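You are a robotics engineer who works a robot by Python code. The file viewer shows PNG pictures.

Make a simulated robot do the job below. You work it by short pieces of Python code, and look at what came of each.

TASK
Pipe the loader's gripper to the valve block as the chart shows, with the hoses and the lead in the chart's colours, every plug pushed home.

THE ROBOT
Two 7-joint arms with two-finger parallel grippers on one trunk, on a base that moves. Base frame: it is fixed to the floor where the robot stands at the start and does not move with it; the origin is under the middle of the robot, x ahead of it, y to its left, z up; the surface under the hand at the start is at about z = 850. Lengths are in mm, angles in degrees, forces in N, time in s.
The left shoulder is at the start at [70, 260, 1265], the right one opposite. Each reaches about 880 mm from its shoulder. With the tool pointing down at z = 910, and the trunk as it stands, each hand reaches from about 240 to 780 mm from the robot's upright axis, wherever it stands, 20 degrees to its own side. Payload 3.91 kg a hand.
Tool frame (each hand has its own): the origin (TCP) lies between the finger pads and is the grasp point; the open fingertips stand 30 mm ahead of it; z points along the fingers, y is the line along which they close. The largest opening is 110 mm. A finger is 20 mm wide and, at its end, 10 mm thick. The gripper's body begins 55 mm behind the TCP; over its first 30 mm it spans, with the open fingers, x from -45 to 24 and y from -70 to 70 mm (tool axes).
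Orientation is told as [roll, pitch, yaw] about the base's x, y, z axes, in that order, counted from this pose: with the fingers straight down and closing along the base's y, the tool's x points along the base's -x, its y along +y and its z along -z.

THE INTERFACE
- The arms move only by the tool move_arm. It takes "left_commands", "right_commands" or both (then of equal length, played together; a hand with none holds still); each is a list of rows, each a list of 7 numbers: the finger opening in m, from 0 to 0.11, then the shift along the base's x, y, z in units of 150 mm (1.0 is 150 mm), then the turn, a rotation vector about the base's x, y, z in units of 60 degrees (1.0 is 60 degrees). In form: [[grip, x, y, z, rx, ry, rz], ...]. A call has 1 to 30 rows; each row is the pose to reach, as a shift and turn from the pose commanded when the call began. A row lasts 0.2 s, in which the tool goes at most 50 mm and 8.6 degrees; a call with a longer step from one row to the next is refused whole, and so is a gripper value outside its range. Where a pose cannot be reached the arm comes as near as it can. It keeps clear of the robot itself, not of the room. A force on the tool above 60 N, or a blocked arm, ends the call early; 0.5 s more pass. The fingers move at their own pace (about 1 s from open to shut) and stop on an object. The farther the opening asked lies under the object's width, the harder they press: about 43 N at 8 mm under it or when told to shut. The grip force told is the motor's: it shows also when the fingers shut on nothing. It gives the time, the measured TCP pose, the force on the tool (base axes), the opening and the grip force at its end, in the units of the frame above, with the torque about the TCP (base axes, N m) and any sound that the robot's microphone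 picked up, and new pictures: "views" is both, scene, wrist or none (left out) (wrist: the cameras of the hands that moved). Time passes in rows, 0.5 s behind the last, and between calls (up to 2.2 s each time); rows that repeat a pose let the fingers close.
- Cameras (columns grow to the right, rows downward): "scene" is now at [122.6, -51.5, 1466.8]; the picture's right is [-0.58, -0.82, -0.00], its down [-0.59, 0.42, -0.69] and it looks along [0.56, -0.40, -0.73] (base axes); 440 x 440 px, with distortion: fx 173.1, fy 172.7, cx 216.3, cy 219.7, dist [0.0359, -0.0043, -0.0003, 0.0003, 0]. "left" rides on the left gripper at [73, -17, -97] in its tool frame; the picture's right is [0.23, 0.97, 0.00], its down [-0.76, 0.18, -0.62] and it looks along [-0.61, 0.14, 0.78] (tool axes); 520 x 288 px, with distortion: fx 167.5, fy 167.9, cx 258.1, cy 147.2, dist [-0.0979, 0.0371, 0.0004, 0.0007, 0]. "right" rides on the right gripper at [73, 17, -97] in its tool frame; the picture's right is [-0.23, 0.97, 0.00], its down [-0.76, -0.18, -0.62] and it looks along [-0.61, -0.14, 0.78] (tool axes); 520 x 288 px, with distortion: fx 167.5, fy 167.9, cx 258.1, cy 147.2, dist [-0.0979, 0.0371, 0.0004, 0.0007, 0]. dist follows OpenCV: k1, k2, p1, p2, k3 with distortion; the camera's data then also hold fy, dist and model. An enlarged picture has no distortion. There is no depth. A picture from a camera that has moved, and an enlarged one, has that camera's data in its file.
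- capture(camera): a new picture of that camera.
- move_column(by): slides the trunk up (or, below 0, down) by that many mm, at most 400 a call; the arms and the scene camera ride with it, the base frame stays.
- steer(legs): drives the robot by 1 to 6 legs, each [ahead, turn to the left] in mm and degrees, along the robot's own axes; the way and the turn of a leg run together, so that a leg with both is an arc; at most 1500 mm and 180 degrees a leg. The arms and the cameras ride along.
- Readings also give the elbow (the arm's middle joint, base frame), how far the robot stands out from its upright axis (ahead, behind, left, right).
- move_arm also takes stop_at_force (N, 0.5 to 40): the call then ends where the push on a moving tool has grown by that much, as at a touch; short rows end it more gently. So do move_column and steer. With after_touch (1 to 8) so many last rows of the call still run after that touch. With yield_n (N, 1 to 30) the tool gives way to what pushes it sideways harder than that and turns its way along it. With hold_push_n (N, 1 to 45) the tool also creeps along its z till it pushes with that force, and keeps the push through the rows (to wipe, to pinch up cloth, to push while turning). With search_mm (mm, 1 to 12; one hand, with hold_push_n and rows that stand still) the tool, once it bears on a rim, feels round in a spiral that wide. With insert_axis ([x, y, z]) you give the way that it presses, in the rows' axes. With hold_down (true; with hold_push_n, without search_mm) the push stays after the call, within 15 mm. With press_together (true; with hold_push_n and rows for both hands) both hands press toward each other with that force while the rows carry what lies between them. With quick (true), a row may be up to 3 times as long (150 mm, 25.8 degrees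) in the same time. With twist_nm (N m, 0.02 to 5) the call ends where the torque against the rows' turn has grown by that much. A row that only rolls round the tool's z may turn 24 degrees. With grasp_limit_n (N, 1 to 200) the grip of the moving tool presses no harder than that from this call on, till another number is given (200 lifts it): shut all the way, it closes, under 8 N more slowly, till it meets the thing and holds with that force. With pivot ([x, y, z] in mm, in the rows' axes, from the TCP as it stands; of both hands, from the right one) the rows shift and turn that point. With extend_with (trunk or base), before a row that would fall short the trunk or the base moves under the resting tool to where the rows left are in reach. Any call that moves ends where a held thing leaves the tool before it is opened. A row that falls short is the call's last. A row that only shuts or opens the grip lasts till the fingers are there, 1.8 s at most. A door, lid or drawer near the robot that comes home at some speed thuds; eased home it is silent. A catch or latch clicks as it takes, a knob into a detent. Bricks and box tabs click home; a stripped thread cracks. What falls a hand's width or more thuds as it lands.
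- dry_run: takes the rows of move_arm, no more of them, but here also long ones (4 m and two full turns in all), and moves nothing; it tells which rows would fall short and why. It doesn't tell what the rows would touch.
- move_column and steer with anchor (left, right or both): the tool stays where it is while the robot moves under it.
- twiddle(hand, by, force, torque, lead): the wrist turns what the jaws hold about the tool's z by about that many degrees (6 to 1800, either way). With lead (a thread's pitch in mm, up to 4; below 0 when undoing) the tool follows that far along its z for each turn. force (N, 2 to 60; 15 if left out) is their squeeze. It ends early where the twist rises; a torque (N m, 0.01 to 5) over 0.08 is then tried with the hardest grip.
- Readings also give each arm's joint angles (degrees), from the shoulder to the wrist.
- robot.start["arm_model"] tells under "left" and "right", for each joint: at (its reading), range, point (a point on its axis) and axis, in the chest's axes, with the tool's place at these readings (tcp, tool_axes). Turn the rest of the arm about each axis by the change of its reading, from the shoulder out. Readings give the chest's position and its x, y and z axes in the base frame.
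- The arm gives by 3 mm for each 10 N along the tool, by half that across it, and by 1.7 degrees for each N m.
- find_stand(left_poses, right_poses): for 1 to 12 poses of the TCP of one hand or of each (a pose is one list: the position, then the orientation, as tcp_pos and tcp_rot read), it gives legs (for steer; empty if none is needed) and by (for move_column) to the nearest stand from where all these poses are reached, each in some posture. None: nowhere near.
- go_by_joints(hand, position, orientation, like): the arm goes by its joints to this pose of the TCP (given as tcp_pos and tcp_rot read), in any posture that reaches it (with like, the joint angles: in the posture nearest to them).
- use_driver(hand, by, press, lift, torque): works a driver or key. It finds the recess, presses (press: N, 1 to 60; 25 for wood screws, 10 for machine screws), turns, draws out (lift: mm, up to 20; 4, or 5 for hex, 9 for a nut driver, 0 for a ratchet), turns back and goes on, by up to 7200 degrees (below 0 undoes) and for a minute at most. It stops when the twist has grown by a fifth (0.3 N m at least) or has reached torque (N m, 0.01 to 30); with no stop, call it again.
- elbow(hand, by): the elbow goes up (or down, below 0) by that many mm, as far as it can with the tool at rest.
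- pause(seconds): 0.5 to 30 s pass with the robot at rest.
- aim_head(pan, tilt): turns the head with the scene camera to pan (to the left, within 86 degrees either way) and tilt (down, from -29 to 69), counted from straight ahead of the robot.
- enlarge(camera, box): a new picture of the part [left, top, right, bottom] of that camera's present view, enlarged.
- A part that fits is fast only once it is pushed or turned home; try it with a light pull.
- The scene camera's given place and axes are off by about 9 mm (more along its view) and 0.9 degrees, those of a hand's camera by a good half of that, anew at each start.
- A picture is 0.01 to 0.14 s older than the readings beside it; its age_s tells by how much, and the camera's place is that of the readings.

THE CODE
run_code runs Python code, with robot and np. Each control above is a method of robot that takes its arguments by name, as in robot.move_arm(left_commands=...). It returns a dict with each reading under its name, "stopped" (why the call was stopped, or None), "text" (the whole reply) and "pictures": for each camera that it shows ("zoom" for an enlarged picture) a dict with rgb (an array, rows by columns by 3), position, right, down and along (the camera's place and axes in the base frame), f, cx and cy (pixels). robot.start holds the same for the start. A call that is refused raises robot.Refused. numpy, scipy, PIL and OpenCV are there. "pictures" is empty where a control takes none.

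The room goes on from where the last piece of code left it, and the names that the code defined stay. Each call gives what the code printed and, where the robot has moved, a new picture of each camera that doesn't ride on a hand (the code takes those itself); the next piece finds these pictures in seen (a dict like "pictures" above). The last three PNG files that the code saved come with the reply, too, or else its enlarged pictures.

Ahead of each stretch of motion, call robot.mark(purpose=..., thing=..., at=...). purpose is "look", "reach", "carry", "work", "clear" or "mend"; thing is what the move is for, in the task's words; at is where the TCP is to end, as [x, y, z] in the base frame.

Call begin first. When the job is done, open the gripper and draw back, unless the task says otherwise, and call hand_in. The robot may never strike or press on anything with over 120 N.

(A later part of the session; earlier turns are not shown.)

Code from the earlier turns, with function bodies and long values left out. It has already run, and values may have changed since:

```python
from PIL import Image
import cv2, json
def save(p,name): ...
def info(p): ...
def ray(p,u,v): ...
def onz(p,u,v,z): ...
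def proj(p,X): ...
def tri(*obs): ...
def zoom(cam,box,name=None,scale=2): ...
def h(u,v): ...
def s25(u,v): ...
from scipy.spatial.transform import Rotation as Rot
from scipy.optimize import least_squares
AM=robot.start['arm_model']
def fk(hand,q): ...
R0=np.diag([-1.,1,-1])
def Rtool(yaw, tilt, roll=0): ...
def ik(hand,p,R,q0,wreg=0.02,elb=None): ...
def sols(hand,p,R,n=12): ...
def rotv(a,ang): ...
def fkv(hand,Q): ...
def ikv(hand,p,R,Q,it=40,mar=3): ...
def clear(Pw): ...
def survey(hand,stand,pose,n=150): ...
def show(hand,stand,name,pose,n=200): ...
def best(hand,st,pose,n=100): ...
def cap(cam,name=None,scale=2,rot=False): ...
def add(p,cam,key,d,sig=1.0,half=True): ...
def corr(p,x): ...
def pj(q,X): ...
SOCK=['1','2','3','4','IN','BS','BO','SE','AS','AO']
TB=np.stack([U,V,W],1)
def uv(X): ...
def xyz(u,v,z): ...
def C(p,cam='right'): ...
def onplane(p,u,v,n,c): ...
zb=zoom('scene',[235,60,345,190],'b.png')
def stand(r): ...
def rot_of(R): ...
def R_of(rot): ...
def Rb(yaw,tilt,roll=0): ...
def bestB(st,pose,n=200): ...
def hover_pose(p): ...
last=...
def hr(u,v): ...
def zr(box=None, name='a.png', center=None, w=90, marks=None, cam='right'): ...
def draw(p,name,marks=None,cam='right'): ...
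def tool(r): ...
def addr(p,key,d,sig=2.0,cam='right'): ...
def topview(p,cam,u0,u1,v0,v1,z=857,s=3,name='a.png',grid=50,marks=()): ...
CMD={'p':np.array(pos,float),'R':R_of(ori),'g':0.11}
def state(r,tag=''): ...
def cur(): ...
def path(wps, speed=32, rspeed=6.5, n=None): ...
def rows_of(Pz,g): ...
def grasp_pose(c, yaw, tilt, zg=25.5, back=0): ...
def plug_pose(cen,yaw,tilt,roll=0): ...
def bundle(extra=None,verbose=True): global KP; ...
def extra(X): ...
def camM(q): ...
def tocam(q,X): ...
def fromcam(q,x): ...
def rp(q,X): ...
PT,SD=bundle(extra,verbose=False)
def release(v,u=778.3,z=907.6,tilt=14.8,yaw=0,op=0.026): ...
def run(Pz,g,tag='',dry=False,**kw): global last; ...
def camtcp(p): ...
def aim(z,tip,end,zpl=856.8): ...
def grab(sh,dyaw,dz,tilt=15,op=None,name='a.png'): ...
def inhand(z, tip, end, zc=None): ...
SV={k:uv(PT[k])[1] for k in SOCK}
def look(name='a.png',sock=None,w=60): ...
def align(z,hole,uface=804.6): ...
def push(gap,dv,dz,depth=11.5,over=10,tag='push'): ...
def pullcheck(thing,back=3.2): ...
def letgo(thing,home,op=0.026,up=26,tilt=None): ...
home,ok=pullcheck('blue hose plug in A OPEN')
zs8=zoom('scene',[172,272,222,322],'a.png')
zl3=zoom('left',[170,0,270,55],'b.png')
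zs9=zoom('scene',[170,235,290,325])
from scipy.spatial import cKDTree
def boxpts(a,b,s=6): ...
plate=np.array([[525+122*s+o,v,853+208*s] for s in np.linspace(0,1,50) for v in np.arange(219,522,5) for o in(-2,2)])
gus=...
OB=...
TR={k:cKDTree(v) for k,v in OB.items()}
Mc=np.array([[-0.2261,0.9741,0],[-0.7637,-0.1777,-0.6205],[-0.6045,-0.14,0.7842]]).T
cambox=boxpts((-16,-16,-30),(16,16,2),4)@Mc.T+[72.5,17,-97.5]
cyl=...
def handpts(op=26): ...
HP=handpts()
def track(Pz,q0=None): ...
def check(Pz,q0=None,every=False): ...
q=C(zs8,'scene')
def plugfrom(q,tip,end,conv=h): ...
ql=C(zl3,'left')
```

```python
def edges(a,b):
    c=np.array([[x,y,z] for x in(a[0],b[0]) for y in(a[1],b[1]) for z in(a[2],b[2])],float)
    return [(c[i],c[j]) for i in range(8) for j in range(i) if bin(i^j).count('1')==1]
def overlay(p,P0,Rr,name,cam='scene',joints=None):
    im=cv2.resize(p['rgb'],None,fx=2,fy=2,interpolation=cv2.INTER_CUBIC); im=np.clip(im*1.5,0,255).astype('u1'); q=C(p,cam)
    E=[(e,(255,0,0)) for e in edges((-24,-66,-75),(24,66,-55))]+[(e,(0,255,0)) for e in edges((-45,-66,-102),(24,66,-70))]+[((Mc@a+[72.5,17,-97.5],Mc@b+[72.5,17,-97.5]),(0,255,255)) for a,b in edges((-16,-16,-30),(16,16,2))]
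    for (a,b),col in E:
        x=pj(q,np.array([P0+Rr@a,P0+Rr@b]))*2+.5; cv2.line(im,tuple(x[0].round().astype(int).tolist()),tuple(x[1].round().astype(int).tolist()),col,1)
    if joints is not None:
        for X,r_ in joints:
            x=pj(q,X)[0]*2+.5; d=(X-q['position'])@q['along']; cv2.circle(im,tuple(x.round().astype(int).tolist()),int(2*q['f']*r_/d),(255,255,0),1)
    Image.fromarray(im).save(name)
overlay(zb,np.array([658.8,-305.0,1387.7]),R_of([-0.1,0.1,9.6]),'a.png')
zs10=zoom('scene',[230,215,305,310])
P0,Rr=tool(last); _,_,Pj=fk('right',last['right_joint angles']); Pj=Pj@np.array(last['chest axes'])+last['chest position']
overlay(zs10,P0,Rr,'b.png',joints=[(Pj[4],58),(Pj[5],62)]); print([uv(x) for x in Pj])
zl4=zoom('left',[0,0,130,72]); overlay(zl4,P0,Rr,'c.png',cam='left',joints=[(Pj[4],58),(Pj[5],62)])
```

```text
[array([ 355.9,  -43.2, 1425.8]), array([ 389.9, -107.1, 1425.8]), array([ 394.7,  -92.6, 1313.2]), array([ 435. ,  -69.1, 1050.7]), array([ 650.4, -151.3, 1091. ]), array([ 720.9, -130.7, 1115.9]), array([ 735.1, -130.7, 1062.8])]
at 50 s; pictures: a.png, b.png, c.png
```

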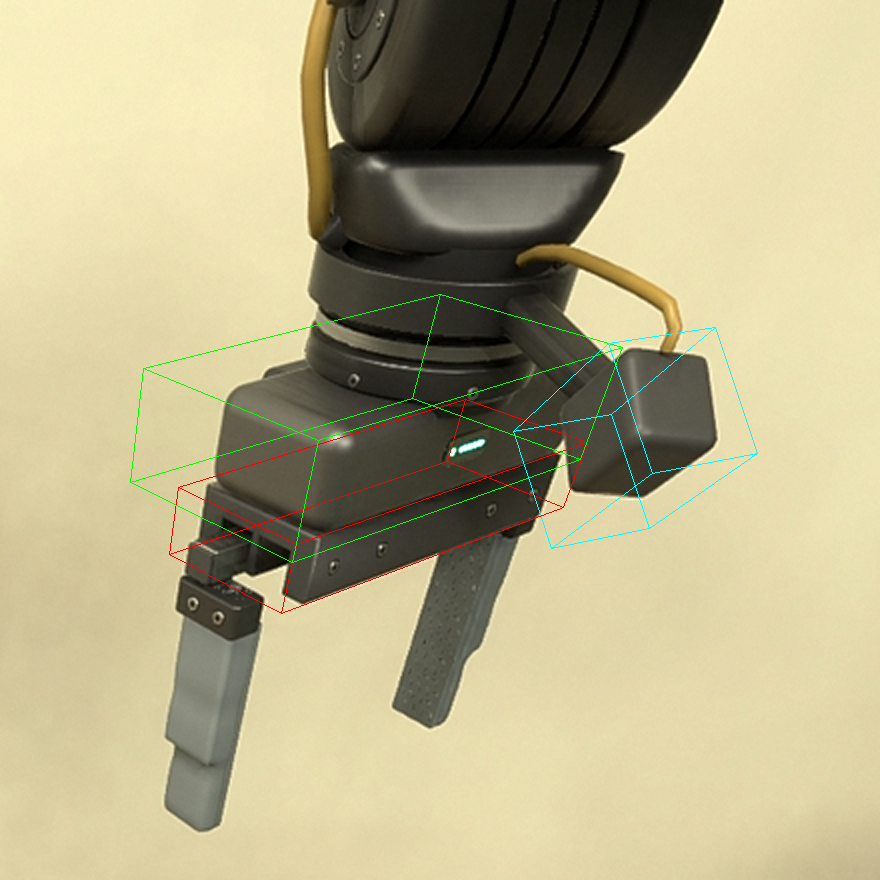

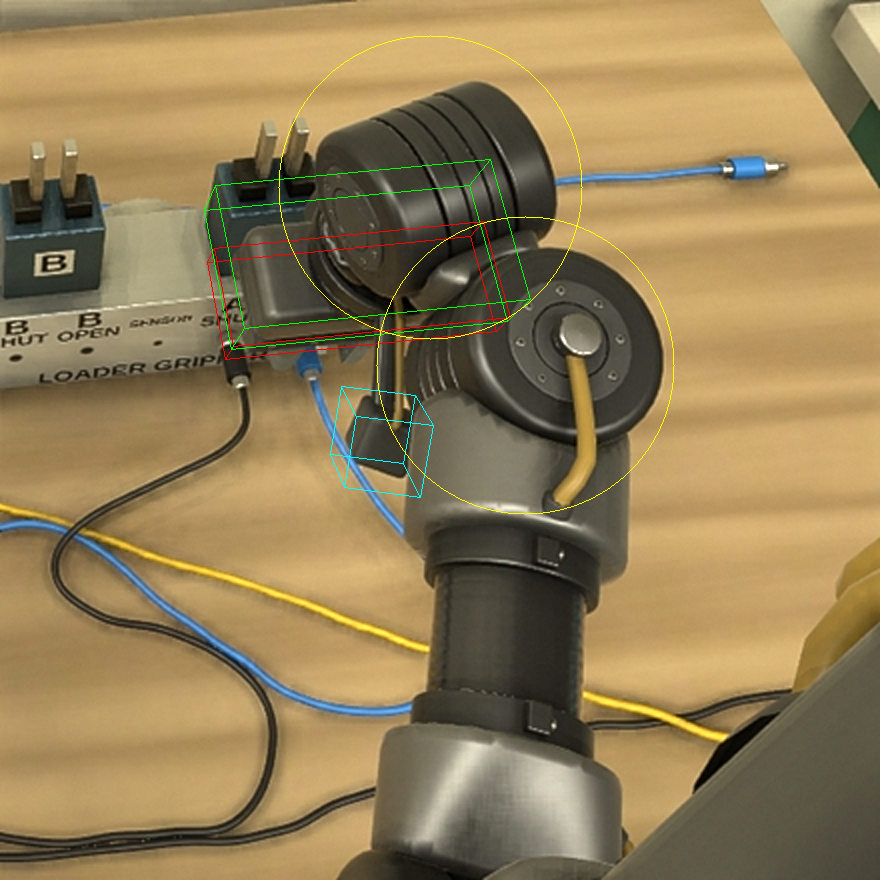

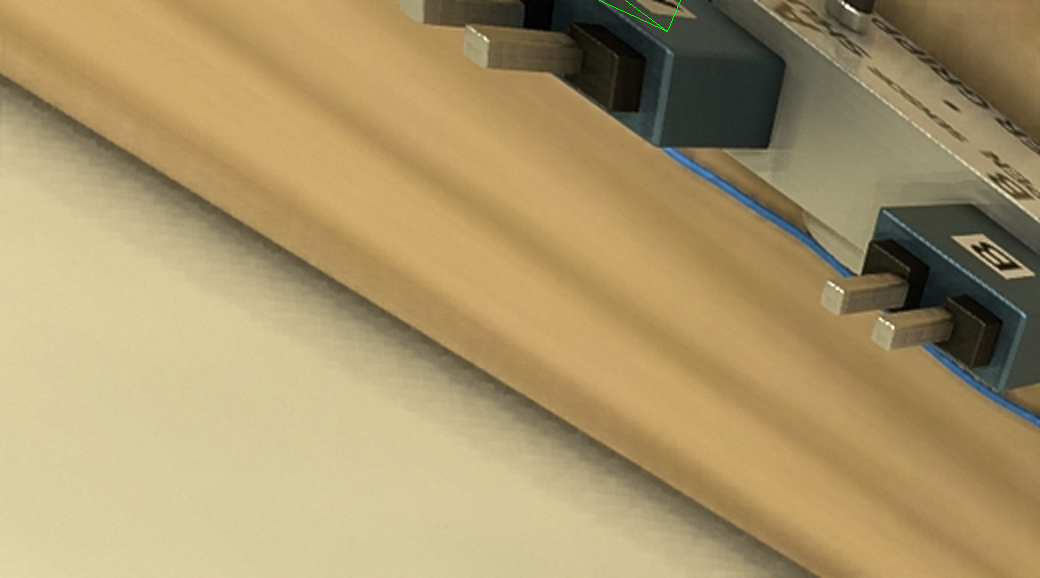

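```python
cambox=boxpts((-14,-14,-27),(14,14,2),4)@Mc.T+[72.5,17,-97.5]
def handpts(op=26):
    return np.vstack([boxpts((-24,-63,-102),(24,63,-55)),boxpts((-45,-32,-102),(-24,32,-68)),cambox,cyl,boxpts((-10,-op/2-14,-55),(10,op/2+14,10)),boxpts((-10,-op/2-10,10),(10,op/2+10,30))])
HP=handpts()
c=np.array([758,99,856.8]); pre=grasp_pose(c,70,15,25.6,back=22)
Pz=path([(745,-85,948,8,15,0),(728,0,945,40,15,0),(742,70,925,66,15,0),pre],speed=32,rspeed=7)
check(Pz)
r=run(Pz,0.03,dry=True)
if 'every row' in r['text']:
    robot.mark(purpose='reach',thing='yellow lead, left plug',at=xyz(*grasp_pose(c,70,15,25.6)[:3]).tolist())
    r=run(Pz,0.03,'pre')
    p6=cap('right','b.png',rot=True)
    z22=zr(center=xyz(*c)+[0,0,8],w=110,name='a.png',marks=[xyz(*c)])
```

```text
{'chart': (120.2, 13), 'vb': (25.1, 13), 'gb': (16.4, 13), 'arm': (53.2, 13), 'table': (21.2, 13)} end q [ 13. -13.  34.  93. -53. -94. -22.]
every row is in reach
pre t 54.5 stopped None | uvz [751.2  87.9 901.9] yaw 70.1 tilt 15.1 roll 0.0 | F [ 0.  -0.4  0.4] M [ 0.02 -0.   -0.03] | open 29.7 grip 0.0 | q [8, -11, 16, 96, 5, -92, -63] elb [ 428.8  -11.7 1059.3] chest z 1425.0
   > right joints allow a turn about the tool's z of: [290.0, 0.0]
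at 54 s; pictures: scene, b.png, a.png
```

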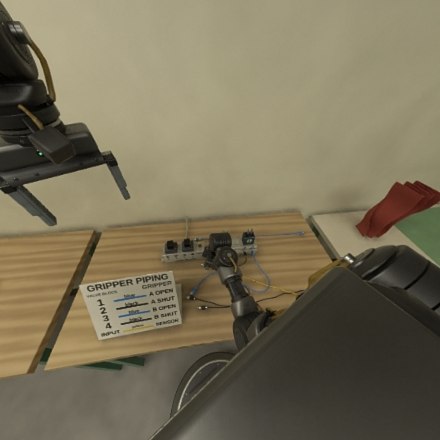

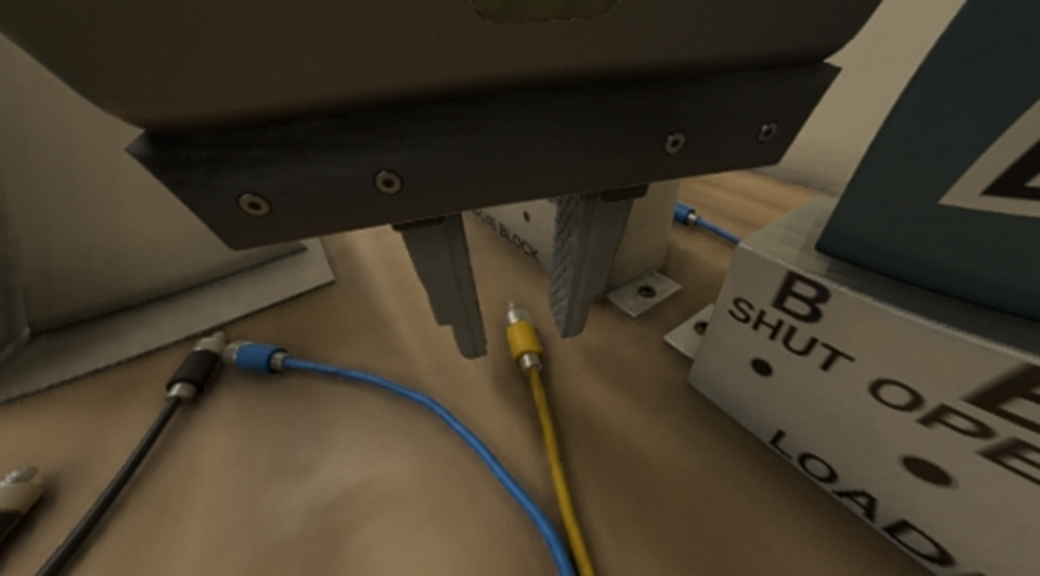

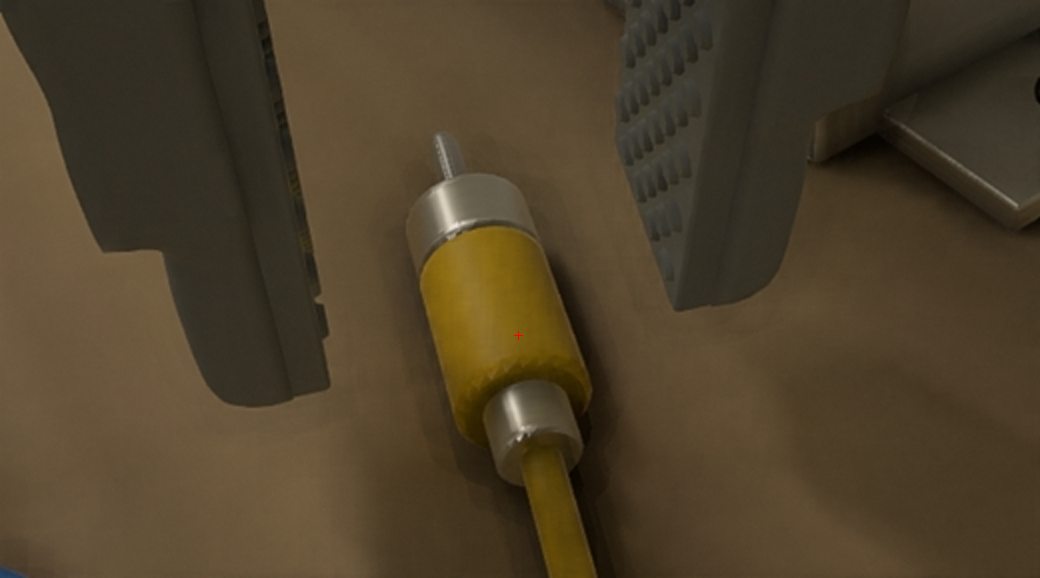

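```python
sh,dy=aim(z22,(441,134),(541,452))
zm=(camtcp(z22)[2]+uv(last['right_tcp_pos'])[2])/2; print(zm)
```

```text
plug [757.1 100.3 856.8] len 47.8 yaw 70.2 dyaw 0.6 shift [  3.1   3.  -17.6] | cmd [753.8  87.4 902.8  70.   15.    0. ] cam [750.5  89.  900.9] read [751.2  87.9 901.9]
901.4
at 54 s; pictures: none, as the robot has not moved
```

```python
z23=grab(sh+[0.1,0.4,0],0.3,-19.7)
```

```text
down t 56.1 stopped None | uvz [757.1  92.2 881.5] yaw 70.6 tilt 15.0 roll 0.1 | F [ 0.1 -0.4  0.8] M [ 0.02 -0.   -0.02] | open 29.7 grip 0.1 | q [8, -11, 17, 92, 4, -89, -63] elb [ 436.5  -17.9 1061.3] chest z 1425.0
   > right joints allow a turn about the tool's z of: [10.0, -240.0]
shut t 57.0 stopped None | uvz [756.2  91.8 881.8] yaw 70.5 tilt 15.0 roll 0.1 | F [ 0.2 -0.3  1. ] M [ 0.   -0.01  0.01] | open 12.1 grip 42.7 | q [8, -11, 17, 92, 4, -89, -63] elb [ 436.5  -17.9 1061.3] chest z 1425.0
   > right joints allow a turn about the tool's z of: [10.0, -240.0]
cam [755.4  91.3 881.2] cmd [757.   90.8 883.1  70.3  15.    0. ]
at 57 s; pictures: scene, a.png
```

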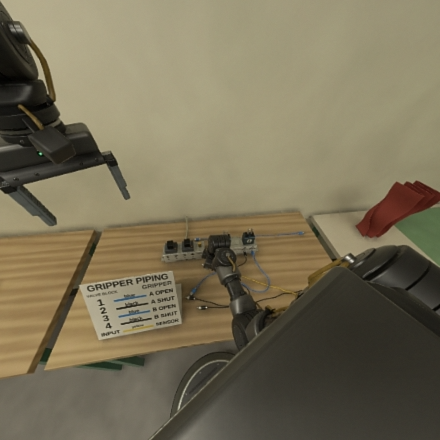

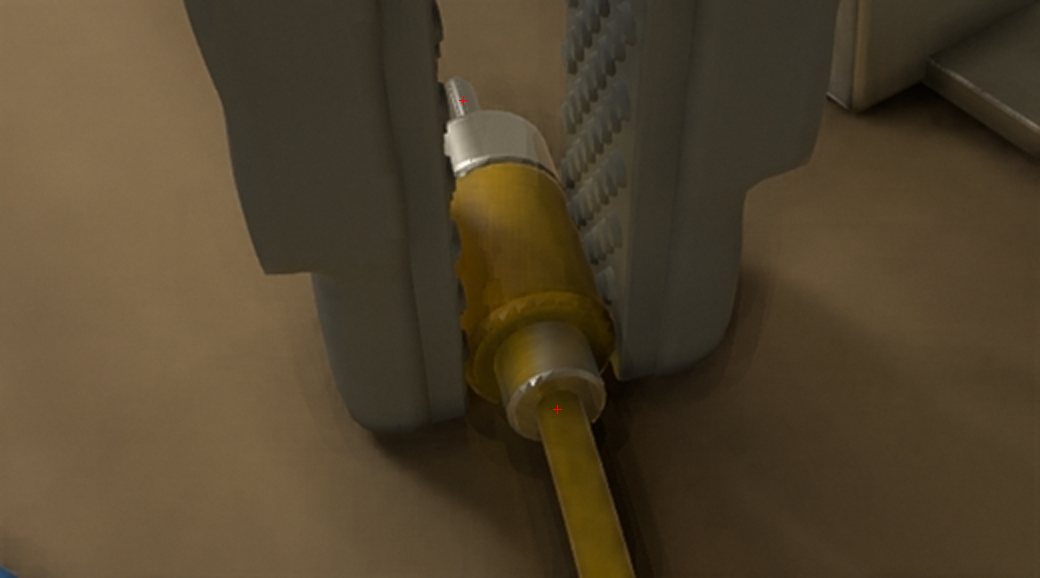

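```python
TIP,END=inhand(z23,(455,80),(556,403),0.4)
tgt=np.array([760.3,SV['IN'],908.3,0,15,0])
Pz=path([(753,94,903,60,15,0),(745,112,912,25,15,0),(750,tgt[1]-1,908.5,2,15,0),tgt],speed=16,rspeed=7)
check(Pz)
robot.mark(purpose='carry',thing='yellow lead plug to INPUT',at=xyz(*tgt[:3]).tolist())
r=run(Pz,0,'carry')
z24=look(sock='IN'); cap('right','b.png',rot=True)
z25=zr([130,250,470,410],name='c.png',marks=[PT[k] for k in SOCK])
```

```text
fwd tip 3.2 end 0.3 len 47.5 lat 0.3 -0.0
{'chart': (63.2, 11), 'vb': (21.8, 0), 'gb': (17.2, 0), 'arm': (47.1, 0), 'table': (7.7, 0)} end q [ 14.   8. -30.  91.  47. -91.  11.]
carry t 60.1 stopped None | uvz [759.7 125.1 907.2] yaw 0.3 tilt 14.9 roll 0.0 | F [-0.5  1.3  0. ] M [ 0.04 -0.02 -0.02] | open 12.1 grip 43.2 | q [14, 7, -30, 90, 46, -91, 11] elb [ 505.5  -84.1 1066.4] chest z 1425.0
   > right joints allow a turn about the tool's z of: [200.0, -290.0]
cam tcp [758.2 125.9 906.1] tip [799.4 125.5 880.2] cmd [760.3 125.  908.3  -0.   15.    0. ]
at 60 s; pictures: scene, a.png, b.png, c.png
```

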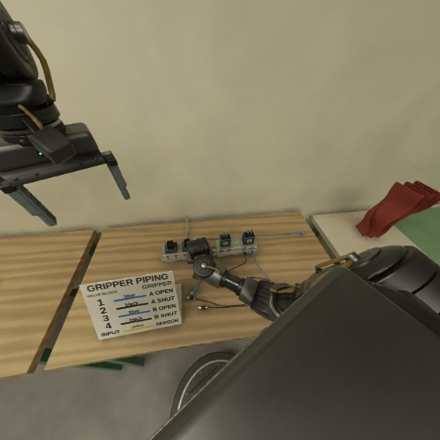

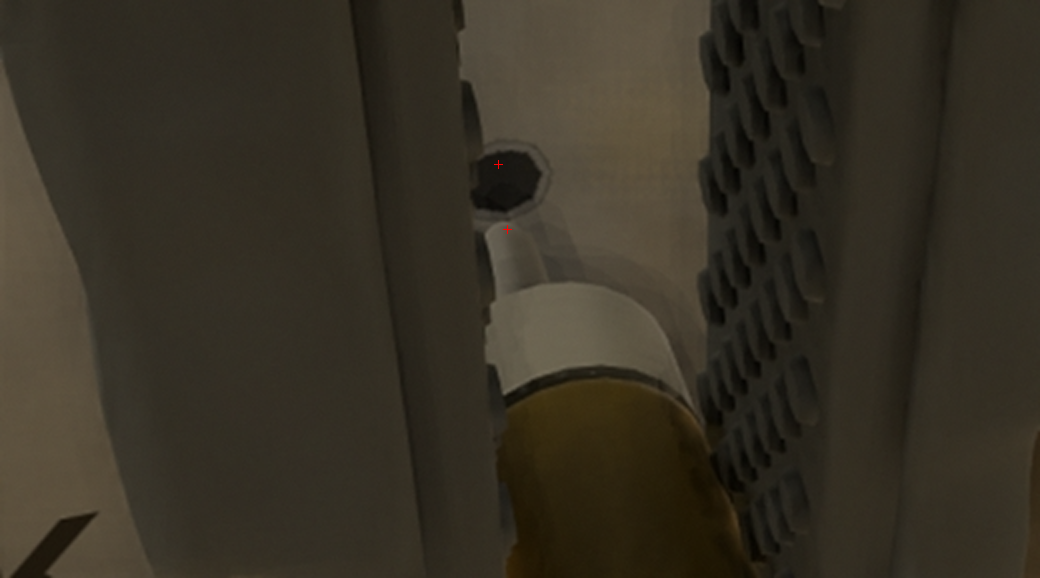

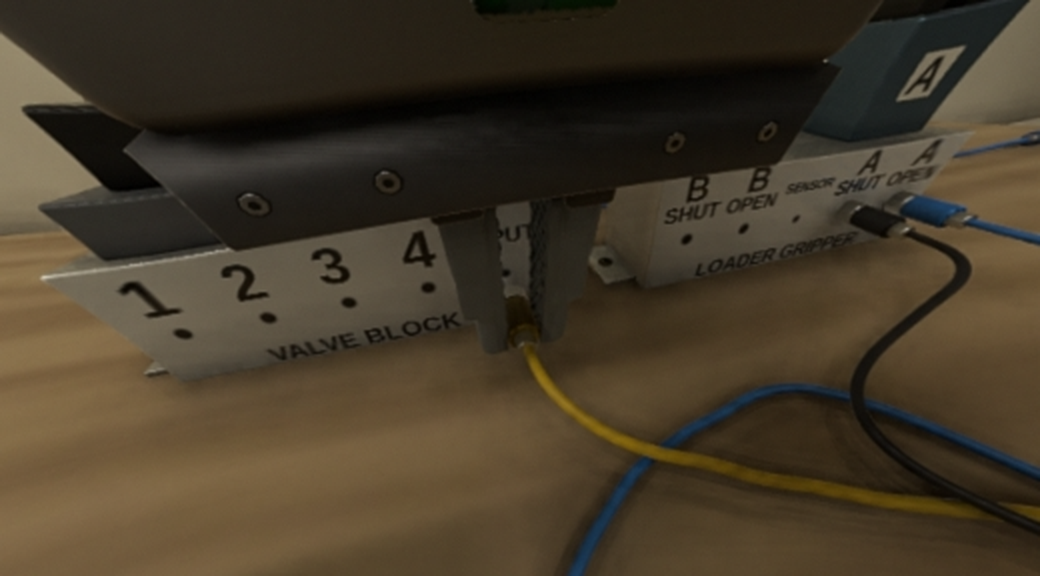

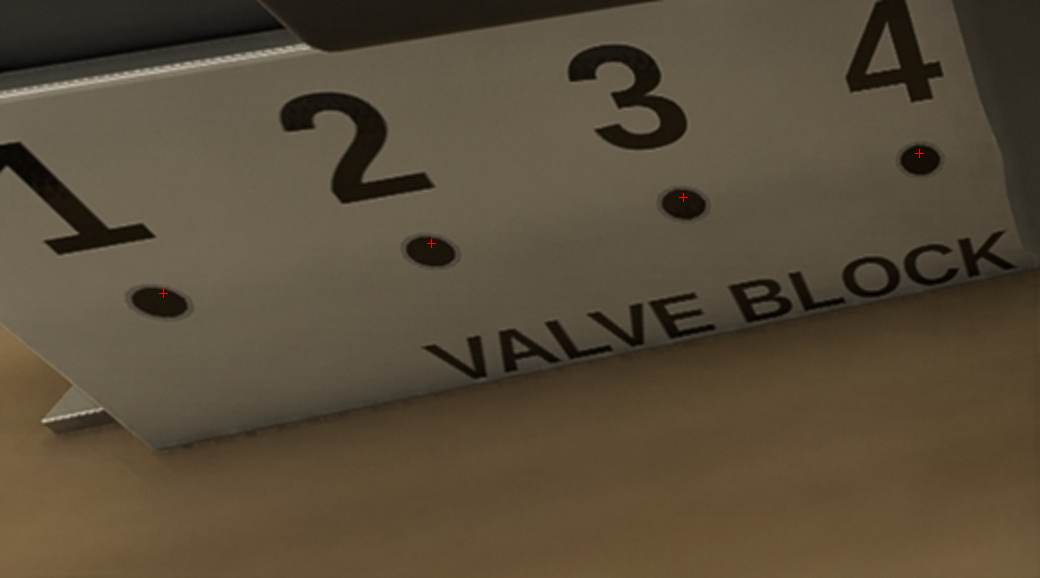

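```python
IDEAL={k:xyz(804.3,125.0+39.0*i,881.6) for i,k in enumerate(['IN','4','3','2','1'])}
IDEAL.update({k:xyz(804.5,21.1-39.0*i,881.6) for i,k in enumerate(['BS','BO','SE','AS','AO'])})
def pnp(obs,sock):
    # obs: list of (zoom pic, name, px); solves a small correction of the camera's pose
    def cam(z,x):
        q=C(z); q=corr(q,np.r_[0,0,0,x[3:]]); q['position']=q['position']+TB@x[:3]; return q
    def f(x): return np.concatenate([(pj(cam(z,x),IDEAL[k])[0]-np.array(hr(*px)))/(z['f']/1200) for z,k,px in obs]+[x[:3]/1.0,x[3:]/0.12])
    s=least_squares(f,np.zeros(6)); q=cam(obs[0][0],s.x)
    e=uv(IDEAL[sock]-fromcam(q,TIP)); d=uv(fromcam(q,TIP)-fromcam(q,END))
    print('corr',s.x.round(2),'res',s.fun[:-6].round(1)); print('gap %.1f dv %.1f dz %.1f'%tuple(e),'plug yaw %.1f pitch %.1f'%(np.degrees(np.arctan2(d[1],d[0])),np.degrees(np.arctan2(d[2],d[0]))))
    return e
e=pnp([(z25,'1',(159,302)),(z25,'2',(430,251)),(z25,'3',(684,204)),(z25,'4',(920,159)),(z24,'IN',(503,180))],'IN')
align(z24,(503,180),804.3); print(rp(C(z24),fromcam(C(z24),TIP)))
```

```text
corr [ 1.73  0.17  0.02 -0.04 -0.05  0.11] res [-0.1  0.3 -0.4 -0.   0.8  0.4 -0.  -0.5 -0.1 -0.1]
gap 3.2 dv -0.6 dz 1.1 plug yaw -0.1 pitch 0.1
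gap 4.2 dv -0.7 dz 0.4 read [759.7 125.1 907.2] cam [758.1 125.9 906.2] cmd [760.3 125.  908.3  -0.   15.    0. ]
(np.float64(505.5), np.float64(227.4))
at 60 s; pictures: none, as the robot has not moved
```

```python
def insert(thing,e,depth,over=10,entry=5):
    a=cur(); gap=e[0]
    robot.mark(purpose='work',thing='push '+thing+' home',at=xyz(*(a[:3]+[gap+depth,e[1],e[2]])).tolist())
    ds=np.linspace(0.5,gap+entry,max(4,int((gap+entry)/1.8)+1))
    r=run([a+np.array([d,e[1],e[2],0,0,0]) for d in ds],0,'enter',stop_at_force=6)
    F=uv(r['right_wrist_force'])
    if r['stopped'] or F[0]<-4: return False
    b=cur(); tot=depth-entry+over
    r=run([b+np.array([d,0,0.6*d/tot,0,0,0]) for d in np.linspace(2,tot,int(tot/2.2)+1)],0,'push',stop_at_force=30)
    return 'snap' in r['text'] or 'click' in r['text']
ok=insert('yellow lead plug in INPUT',[3.3,-0.6,0.9],14.5); print(ok)
z26=look(sock='IN')
```

```text
enter t 61.8 stopped None | uvz [767.1 124.8 908.7] yaw 0.1 tilt 14.8 roll 0.0 | F [-1.4  0.8 -1.4] M [0.09 0.03 0.05] | open 12.1 grip 43.6 | q [14, 7, -28, 89, 45, -90, 10] elb [ 510.7  -79.  1065.5] chest z 1425.5
   > right joints allow a turn about the tool's z of: [200.0, -290.0]
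push t 64.0 stopped None | uvz [779.1 125.3 907.2] yaw 0.0 tilt 14.0 roll 0.0 | F [-17.1   1.8  -0.8] M [0.05 0.41 0.09] | open 12.1 grip 43.4 | q [15, 5, -24, 86, 43, -90, 8] elb [ 514.2  -69.3 1069.1] chest z 1425.1
   > right joints allow a turn about the tool's z of: [100.0, -360.0]
   > heard: snap
True
cam tcp [777.5 125.2 908.5] tip [818.  124.6 881.7] cmd [788.1 124.4 909.8  -0.   15.    0. ]
at 64 s; pictures: scene, a.png
```

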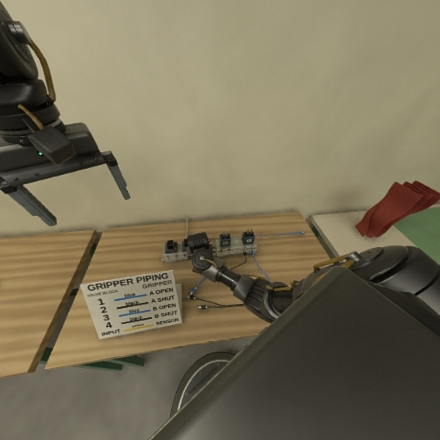

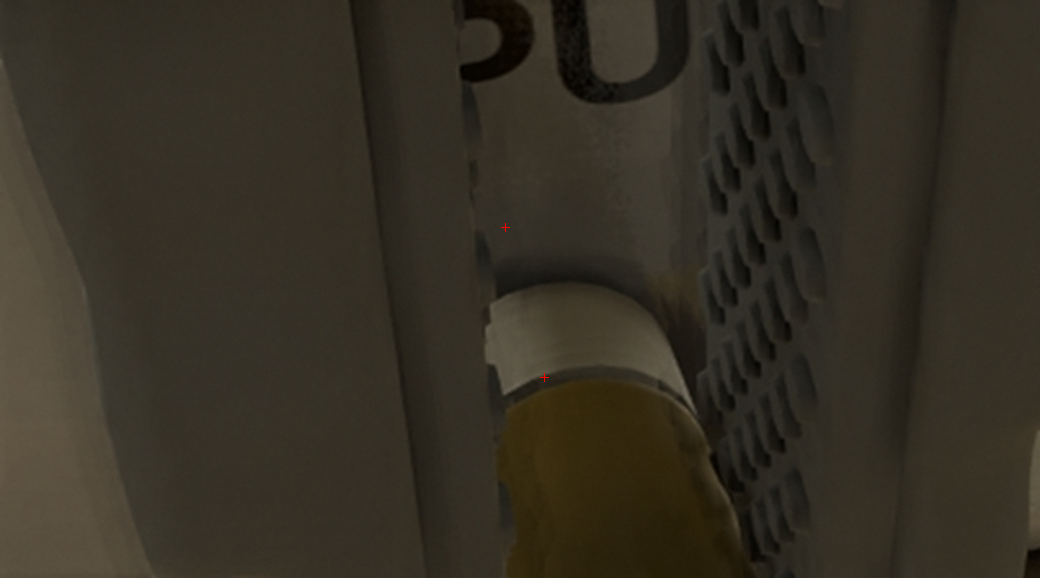

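```python
home,ok=pullcheck('yellow lead plug in INPUT',back=2.0); z27=look(sock='IN',name='b.png')
if ok: letgo('yellow lead plug in INPUT',home+0.8)
zs11=zoom('scene',[172,262,222,312],'a.png')
def check(Pz,q0=None,every=False):
    Pz=np.atleast_2d(Pz); res={k:(1e9,-1) for k in list(TR)+['arm','table','limit']}; tk=track(Pz,q0); rg=np.array(AM['right']['range'])
    for i,x in enumerate(Pz):
        X=HP@Rtool(*x[3:]).T+x[:3]; row={k:t.query(X)[0].min() for k,t in TR.items()}; row['table']=X[:,2].min()-850
        q,P=tk[i]
        if q is None: row['arm']=-99
        else:
            row['arm']=armclear(q); row['limit']=np.minimum(q-rg[:,0],rg[:,1]-q).min()
        for k,v in row.items():
            if v<res[k][0]: res[k]=(round(float(v),1),i)
        if every: print(i,x.round(0),{k:round(float(v)) for k,v in row.items()},None if q is None else q.round(0))
    print(res,'end q',None if tk[-1][0] is None else tk[-1][0].round(0)); return tk[-1][0]
ALL=np.vstack(list(OB.values()))
def armclear(q):
    st=stand(last); Rh=Rot.from_euler('z',st[2],degrees=True).as_matrix(); o=np.array([st[0],st[1],st[3]])
    a,b,P,A=fkv('right',np.array(q,float)[None]); P=P[0]@Rh.T+o; A=A[0]@Rh.T
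    m=1e9
    for i,r_,hh in[(4,43,50),(5,43,46)]:   # joint housings as cylinders
        d=ALL-P[i]; ax=np.abs(d@A[i]); rad=np.sqrt(np.maximum((d*d).sum(1)-ax**2,0))
        m=min(m,np.hypot(np.maximum(ax-hh,0),np.maximum(rad-r_,0)).min())
    for i,j,r_ in[(1,3,60),(3,4,50),(4,5,40),(5,6,45)]:
        m=min(m,min(t.query(np.linspace(P[i],P[j],10))[0].min() for t in TR.values())-r_)
    return m
cb=np.array([647,167.5,856.8]); T1=10
gpb=grasp_pose(cb,135,T1,25.2); preb=grasp_pose(cb,135,T1,25.2,back=20)
Pz1=path([(740,118,940,25,12,0),(695,130,935,80,10,0),(662,153,918,125,T1,0),preb],speed=28,rspeed=7.3)
qe=check(Pz1); qe=check([gpb],qe)
```

```text
pull t 65.0 stopped None | uvz [778.8 125.5 906.7] yaw -0.0 tilt 14.9 roll 0.1 | F [ 3.1  0.3 -5.9] M [-0.01  0.11  0.02] | open 12.1 grip 42.7 | q [15, 6, -26, 88, 44, -90, 9] elb [ 512.4  -70.1 1066.7] chest z 1425.3
   > right joints allow a turn about the tool's z of: [210.0, -290.0]
home 779.1 was [778.3  125.25 907.85] now [778.2  126.25 906.65] pull 3.1
cam tcp [777.6 127.  906.6] tip [818.6 125.7 880.6] cmd [777.1 124.4 909.8  -0.   15.    0. ]
release t 66.6 stopped None | uvz [775.  125.5 934.8] yaw -0.2 tilt 15.0 roll 0.0 | F [ 1.2 -0.2  0.7] M [0.03 0.05 0.  ] | open 26.2 grip 0.0 | q [17, 10, -32, 93, 46, -96, 13] elb [ 531.   -90.9 1076.1] chest z 1426.0
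   > right joints allow a turn about the tool's z of: [180.0, -270.0]
{'chart': (34.6, 20), 'vb': (17.5, 0), 'gb': (51.8, 0), 'arm': (30.5, 20), 'table': (20.0, 20), 'limit': (9.5, 17)} end q [   4.  -10.   -3.   97.   -1. -104. -102.]
{'chart': (27.8, 0), 'vb': (87.8, 0), 'gb': (98.2, 0), 'arm': (30.3, 0), 'table': (0.3, 0), 'limit': (12.9, 0)} end q [   4.  -10.   -3.   93.   -1. -100. -102.]
at 67 s; pictures: scene, b.png, a.png
```

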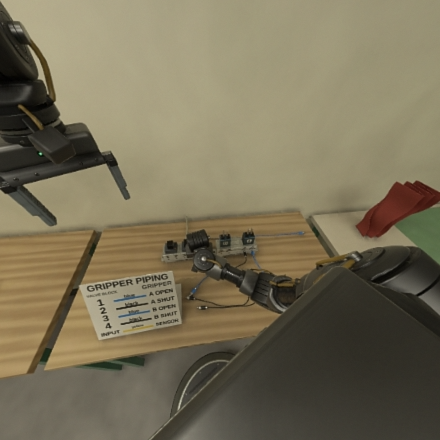

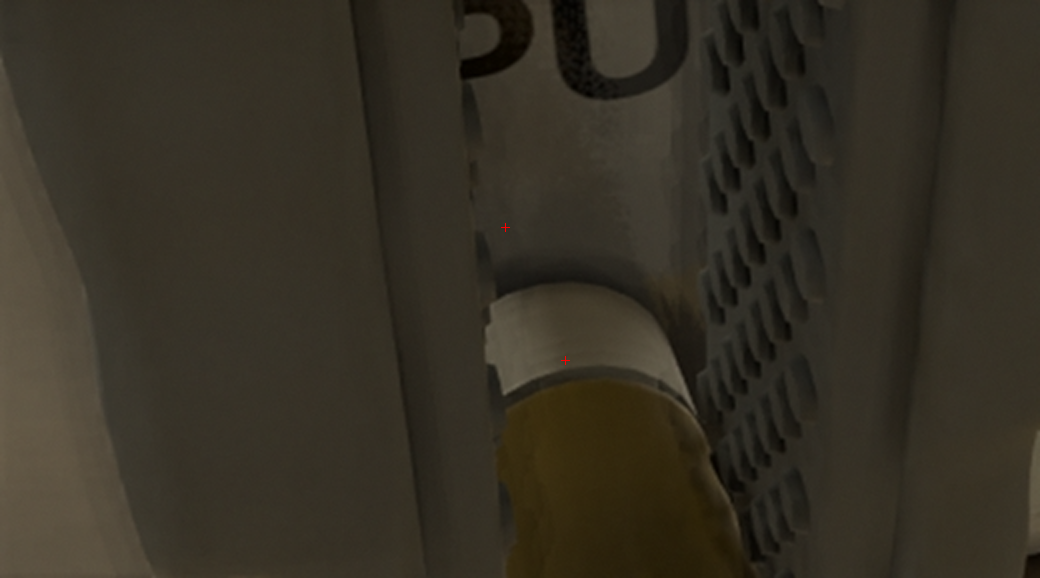

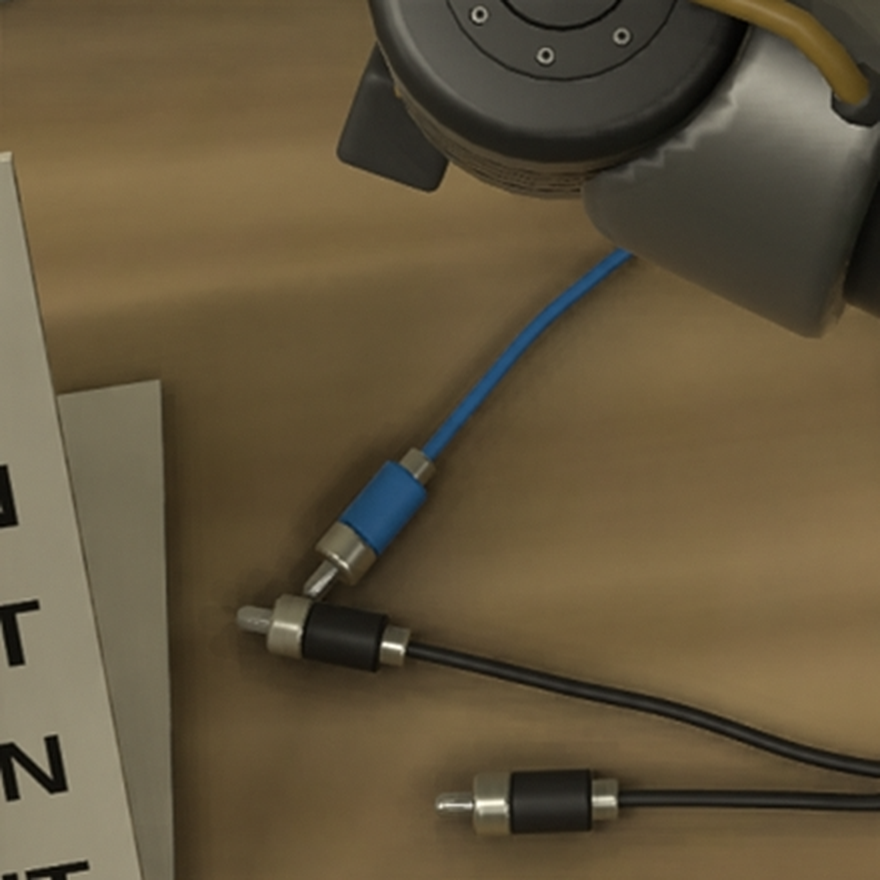

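```python
def pathfrom(a,wps,**k):
    old=dict(CMD); CMD['p']=xyz(*a[:3]); CMD['R']=Rb(*a[3:]); P=path(wps,**k); CMD.update(old); return P
t1=grasp_pose((804.3-28.5-4,281,881.6),0,T1,25.2); print(t1)
Pz2=pathfrom(gpb,[(660,163,905,130,T1,0),(715,175,922,80,8,0),(752,215,918,30,8,0),(760,265,909,5,T1,0),t1],speed=24,rspeed=7)
qe2=check(Pz2,qe,every=True)
Q,Pw,c_,ct,m=survey('right',stand(last),(t1[:3],0,T1,0),400)
for i in np.argsort(Q[:,4])[::12]: print(Q[i].round(0),Pw[i,3].round(0),round(armclear(Q[i])),round(m[i]))
```

```text
[767.42406592 281.         906.41715538   0.          10.           0.        ]
0 [654. 164. 892. 133.  10.   0.] {'chart': 30, 'vb': 86, 'gb': 97, 'table': 11, 'arm': 31, 'limit': 13} [   4.  -10.   -3.   95.   -0. -102. -101.]
1 [661. 163. 906. 129.  10.   0.] {'chart': 37, 'vb': 81, 'gb': 96, 'table': 24, 'arm': 34, 'limit': 11} [   5.  -10.   -3.   97.    1. -104.  -99.]
2 [669. 163. 910. 124.  10.   0.] {'chart': 39, 'vb': 72, 'gb': 97, 'table': 29, 'arm': 38, 'limit': 12} [   6.  -10.   -3.   97.    3. -103.  -95.]
3 [677. 164. 914. 118.  10.   0.] {'chart': 40, 'vb': 65, 'gb': 101, 'table': 33, 'arm': 40, 'limit': 12} [   7.   -9.   -4.   97.    6. -103.  -90.]
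4 [685. 166. 917. 111.   9.   0.] {'chart': 41, 'vb': 59, 'gb': 107, 'table': 36, 'arm': 41, 'limit': 13} [   7.   -8.   -6.   96.    8. -102.  -84.]
5 [693. 167. 919. 104.   9.   0.] {'chart': 38, 'vb': 55, 'gb': 114, 'table': 38, 'arm': 42, 'limit': 13} [   8.   -7.   -7.   96.   11. -102.  -78.]
6 [700. 170. 921.  96.   8.   0.] {'chart': 38, 'vb': 52, 'gb': 121, 'table': 39, 'arm': 42, 'limit': 14} [   9.   -6.   -9.   95.   14. -101.  -72.]
7 [707. 172. 922.  89.   8.   0.] {'chart': 39, 'vb': 50, 'gb': 117, 'table': 40, 'arm': 43, 'limit': 15} [  10.   -5.  -11.   94.   16. -100.  -66.]
8 [713. 174. 922.  82.   8.   0.] {'chart': 33, 'vb': 45, 'gb': 112, 'table': 41, 'arm': 43, 'limit': 15} [  11.   -5.  -12.   93.   19. -100.  -60.]
9 [719. 177. 922.  75.   8.   0.] {'chart': 32, 'vb': 39, 'gb': 109, 'table': 41, 'arm': 41, 'limit': 16} [ 12.  -4. -14.  92.  22. -99. -55.]
10 [725. 180. 922.  69.   8.   0.] {'chart': 36, 'vb': 33, 'gb': 107, 'table': 41, 'arm': 36, 'limit': 17} [ 13.  -4. -15.  91.  25. -98. -49.]
11 [731. 185. 921.  62.   8.   0.] {'chart': 40, 'vb': 29, 'gb': 106, 'table': 40, 'arm': 30, 'limit': 18} [ 14.  -3. -17.  90.  28. -97. -44.]
12 [736. 190. 921.  55.   8.   0.] {'chart': 41, 'vb': 26, 'gb': 107, 'table': 40, 'arm': 23, 'limit': 19} [ 15.  -3. -19.  88.  31. -96. -39.]
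13 [741. 196. 920.  48.   8.   0.] {'chart': 40, 'vb': 24, 'gb': 109, 'table': 39, 'arm': 15, 'limit': 20} [ 17.  -3. -20.  86.  34. -95. -33.]
14 [746. 202. 920.  42.   8.   0.] {'chart': 42, 'vb': 23, 'gb': 113, 'table': 38, 'arm': 6, 'limit': 20} [ 18.  -3. -22.  84.  37. -94. -28.]
15 [750. 209. 919.  35.   8.   0.] {'chart': 41, 'vb': 24, 'gb': 119, 'table': 38, 'arm': 0, 'limit': 19} [ 20.  -4. -24.  81.  40. -94. -23.]
16 [753. 217. 918.  28.   8.   0.] {'chart': 26, 'vb': 27, 'gb': 127, 'table': 37, 'arm': -8, 'limit': 19} [ 21.  -4. -25.  78.  43. -93. -18.]
17 [755. 228. 916.  21.   9.   0.] {'chart': 16, 'vb': 29, 'gb': 138, 'table': 35, 'arm': -17, 'limit': 17} [ 23.  -6. -27.  75.  46. -91. -13.]
18 [756. 242. 913.  15.   9.   0.] {'chart': 18, 'vb': 29, 'gb': 151, 'table': 32, 'arm': -21, 'limit': 16} [ 24.  -7. -28.  71.  49. -88.  -8.]
19 [758. 258. 910.   8.  10.   0.] {'chart': 16, 'vb': 29, 'gb': 165, 'table': 29, 'arm': -20, 'limit': 13} [ 26. -10. -27.  66.  52. -85.  -3.]
20 [763. 272. 908.   3.  10.   0.] {'chart': 16, 'vb': 26, 'gb': 176, 'table': 27, 'arm': -18, 'limit': 10} [ 29. -13. -25.  59.  52. -82.   2.]
21 [767. 281. 906.  -0.  10.   0.] {'chart': 21, 'vb': 23, 'gb': 183, 'table': 25, 'arm': -16, 'limit': 8} [ 31. -15. -23.  55.  51. -80.   4.]
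{'chart': (15.6, 17), 'vb': (22.5, 21), 'gb': (96.3, 1), 'arm': (-20.6, 18), 'table': (10.7, 0), 'limit': (8.3, 21)} end q [ 31. -15. -23.  55.  51. -80.   4.]
[ 55.   3. -67.  47. -69. -47. 145.] [ 666.   49. 1217.] 30 15
[ 51.   2. -56.  47. -68. -56. 137.] [ 655.   43. 1199.] 29 16
[ 65.   2. -97.  49. -65. -24. 163.] [ 684.   68. 1262.] 37 9
[ 43.   1. -39.  50. -63. -71. 121.] [ 628.   34. 1166.] 30 21
[  68.    1. -106.   51.  -62.  -17.  169.] [ 687.   76. 1276.] 41 3
[ 42.   0. -37.  51. -61. -72. 119.] [ 625.   34. 1163.] 30 23
[ 36.  -2. -27.  57. -46. -82.  99.] [ 593.   28. 1135.] 38 21
[  78.   -5. -138.   57.  -46.    2. -169.] [ 685.  111. 1327.] 41 3
[  78.   -5. -138.   58.  -45.    2. -169.] [ 685.  111. 1327.] 41 3
[  80.   -7. -144.   59.  -41.    5. -164.] [ 681.  120. 1337.] 38 3
[  80.   -7. -144.   59.  -41.    5. -164.] [ 681.  120. 1337.] 38 3
[ 29.  -5. -26.  64.  -2. -87.  56.] [ 550.   31. 1111.] -3 18
[ 29.  -8. -28.  62.  25. -86.  32.] [ 538.   48. 1113.] -20 15
[ 31. -16. -22.  55.  53. -78.   1.] [ 524.   90. 1131.] -14 7
[ 32. -18. -17.  52.  59. -74.  -7.] [ 520.  105. 1140.] -9 5
[ 32. -19. -15.  51.  61. -73. -10.] [ 519.  110. 1143.] -6 4
at 67 s; pictures: none, as the robot has not moved
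```

```python
def listsol(pose,step=10,n=400):
    Q,Pw,c_,ct,m=survey('right',stand(last),(np.array(pose[:3]),*pose[3:]),n)
    for i in np.argsort(Q[:,2])[::step]: print(Q[i].round(0),Pw[i,3].round(0),round(armclear(Q[i])),round(m[i]))
def solnear(pose,like):
    st=stand(last); Rh=Rot.from_euler('z',st[2],degrees=True).as_matrix(); o=np.array([st[0],st[1],st[3]])
    Q,P=ikv('right',Rh.T@(np.array(pose[:3])-o),Rh.T@Rtool(*pose[3:]),np.array(like,float)[None],it=40); return Q[0]
def jpath(q1,q0=None,n=13):
    st=stand(last); Rh=Rot.from_euler('z',st[2],degrees=True).as_matrix(); o=np.array([st[0],st[1],st[3]])
    q0=np.array(last['right_joint angles'] if q0 is None else q0); Q=q0+np.linspace(0,1,n)[:,None]*(q1-q0); a,b,P,A=fkv('right',Q)
    for i in range(n):
        p=Rh@a[i]+o; R=Rh@b[i]; X=HP@R.T+p; e=Rot.from_matrix(R@R0.T).as_euler('yxz',degrees=True)
        print(p.round(0),'yaw %.0f tilt %.0f roll %.0f'%(e[2],-e[0],e[1]),{k:round(t.query(X)[0].min()) for k,t in TR.items()},'tab',round(X[:,2].min()-850),'arm',round(armclear(Q[i])))
listsol(gpb)
hv=(680,110,975,100,10,0); print('hover'); listsol(hv)
```

```text
[  80.   11. -144.   92.  -25.   -7.   61.] [ 740.   13. 1338.] 33 3
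[  80.   11. -144.   92.  -25.   -7.   61.] [ 740.   13. 1338.] 33 3
[  80.   12. -143.   92.  -26.   -7.   61.] [ 740.   10. 1336.] 33 4
[  75.   17. -132.   92.  -36.  -10.   55.] [ 742.  -21. 1312.] 32 15
[  67.   22. -116.   90.  -47.  -14.   47.] [ 735.  -56. 1275.] 29 31
[  62.   24. -105.   89.  -55.  -18.   43.] [ 726.  -74. 1250.] 27 29
[ 55.  25. -92.  88. -63. -23.  37.] [ 709.  -89. 1220.] 25 21
[ 48.  25. -79.  86. -70. -28.  33.] [ 689.  -99. 1191.] 23 14
[ 38.  22. -61.  84. -80. -38.  26.] [ 655. -102. 1153.] 20 4
[ 38.  22. -60.  83. -81. -38.  26.] [ 653. -102. 1151.] 20 3
[ 38.  22. -60.  83. -81. -38.  26.] [ 653. -102. 1151.] 20 3
[  14.   -0.  -33.   83.   81. -107. -154.] [ 486.  -36. 1066.] 8 3
[  14.   -0.  -33.   83.   81. -107. -154.] [ 486.  -36. 1066.] 8 3
[   7.   -5.  -19.   91.   43. -102. -130.] [ 438.  -37. 1056.] 31 13
[   5.   -8.  -10.   93.   19. -100. -115.] [ 419.  -31. 1055.] 33 15
[   5.  -14.    8.   92.  -30. -101.  -84.] [ 406.   -2. 1062.] 20 9
hover
[  93.   24. -144.  112.  -28.  -16.   95.] [ 768.  -63. 1419.] 99 3
[  93.   24. -144.  112.  -28.  -16.   95.] [ 768.  -63. 1419.] 99 3
[  85.   31. -128.  111.  -42.  -18.   90.] [ 768. -106. 1379.] 99 19
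[  75.   36. -111.  110.  -55.  -21.   86.] [ 758. -139. 1334.] 99 29
[ 64.  38. -93. 109. -67. -24.  83.] [ 741. -159. 1288.] 99 17
[ 57.  38. -81. 109. -75. -27.  81.] [ 726. -166. 1257.] 99 9
[ 52.  37. -73. 108. -81. -29.  79.] [ 714. -168. 1235.] 99 3
[ 52.  37. -73. 108. -81. -29.  79.] [ 714. -168. 1235.] 99 3
[ 52.  37. -73. 108. -81. -29.  79.] [ 714. -168. 1235.] 99 3
[ 52.  37. -73. 108. -81. -29.  79.] [ 714. -168. 1235.] 99 3
[ 52.  37. -73. 108. -81. -29.  79.] [ 714. -168. 1235.] 99 3
at 67 s; pictures: none, as the robot has not moved
```

```python
for like in ([62,24,-105,89,-55,-18,43],[55,25,-92,88,-63,-23,37],[48,25,-79,86,-70,-28,33]):
    q=solnear(gpb,like); print(q.round(0)); check(Pz2,q)
hv=(672,125,945,110,10,0)
for like in ([60,33,-92,100,-63,-23,65],):
    qh=solnear(hv,like); print(qh.round(0)); jpath(qh)
```

```text
[  62.   24. -105.   89.  -55.  -18.   43.]
{'chart': (15.6, 17), 'vb': (22.5, 21), 'gb': (96.3, 1), 'arm': (28.8, 0), 'table': (10.7, 0), 'limit': (14.0, 18)} end q [ 60.   3. -82.  47. -68. -35. 154.]
[ 55.  25. -92.  88. -63. -23.  37.]
{'chart': (15.6, 17), 'vb': (22.5, 21), 'gb': (96.3, 1), 'arm': (26.6, 19), 'table': (10.7, 0), 'limit': (9.7, 16)} end q [ 56.   3. -71.  47. -69. -44. 147.]
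[ 48.  25. -79.  86. -70. -28.  33.]
{'chart': (15.6, 17), 'vb': (22.5, 21), 'gb': (96.3, 1), 'arm': (24.6, 19), 'table': (10.7, 0), 'limit': (5.9, 16)} end q [ 52.   3. -60.  47. -69. -52. 140.]
[ 61.  35. -92. 103. -65. -25.  69.]
[775. 126. 935.] yaw -0 tilt 15 roll 0 {'chart': 62, 'vb': 13, 'gb': 52} tab 54 arm 64
[804. 158. 965.] yaw 9 tilt 25 roll -2 {'chart': 55, 'vb': 1, 'gb': 82} tab 83 arm 62
[822. 195. 995.] yaw 18 tilt 34 roll -5 {'chart': 46, 'vb': 1, 'gb': 111} tab 113 arm 60
[ 828.  232. 1020.] yaw 27 tilt 42 roll -8 {'chart': 41, 'vb': 10, 'gb': 146} tab 138 arm 58
[ 822.  267. 1039.] yaw 37 tilt 47 roll -11 {'chart': 37, 'vb': 32, 'gb': 179} tab 157 arm 56
[ 806.  295. 1048.] yaw 48 tilt 50 roll -14 {'chart': 32, 'vb': 50, 'gb': 205} tab 166 arm 52
[ 782.  313. 1047.] yaw 59 tilt 50 roll -17 {'chart': 25, 'vb': 62, 'gb': 208} tab 164 arm 45
[ 756.  319. 1036.] yaw 70 tilt 48 roll -19 {'chart': 5, 'vb': 70, 'gb': 201} tab 153 arm 31
[ 729.  309. 1018.] yaw 81 tilt 43 roll -19 {'chart': 0, 'vb': 75, 'gb': 188} tab 133 arm 17
[706. 284. 996.] yaw 92 tilt 36 roll -17 {'chart': 1, 'vb': 79, 'gb': 169} tab 110 arm 5
[688. 243. 973.] yaw 101 tilt 28 roll -13 {'chart': 0, 'vb': 87, 'gb': 148} tab 87 arm 12
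[677. 189. 955.] yaw 107 tilt 19 roll -7 {'chart': 22, 'vb': 84, 'gb': 131} tab 71 arm 39
[672. 125. 945.] yaw 110 tilt 10 roll 0 {'chart': 70, 'vb': 93, 'gb': 116} tab 64 arm 76
at 67 s; pictures: none, as the robot has not moved
```

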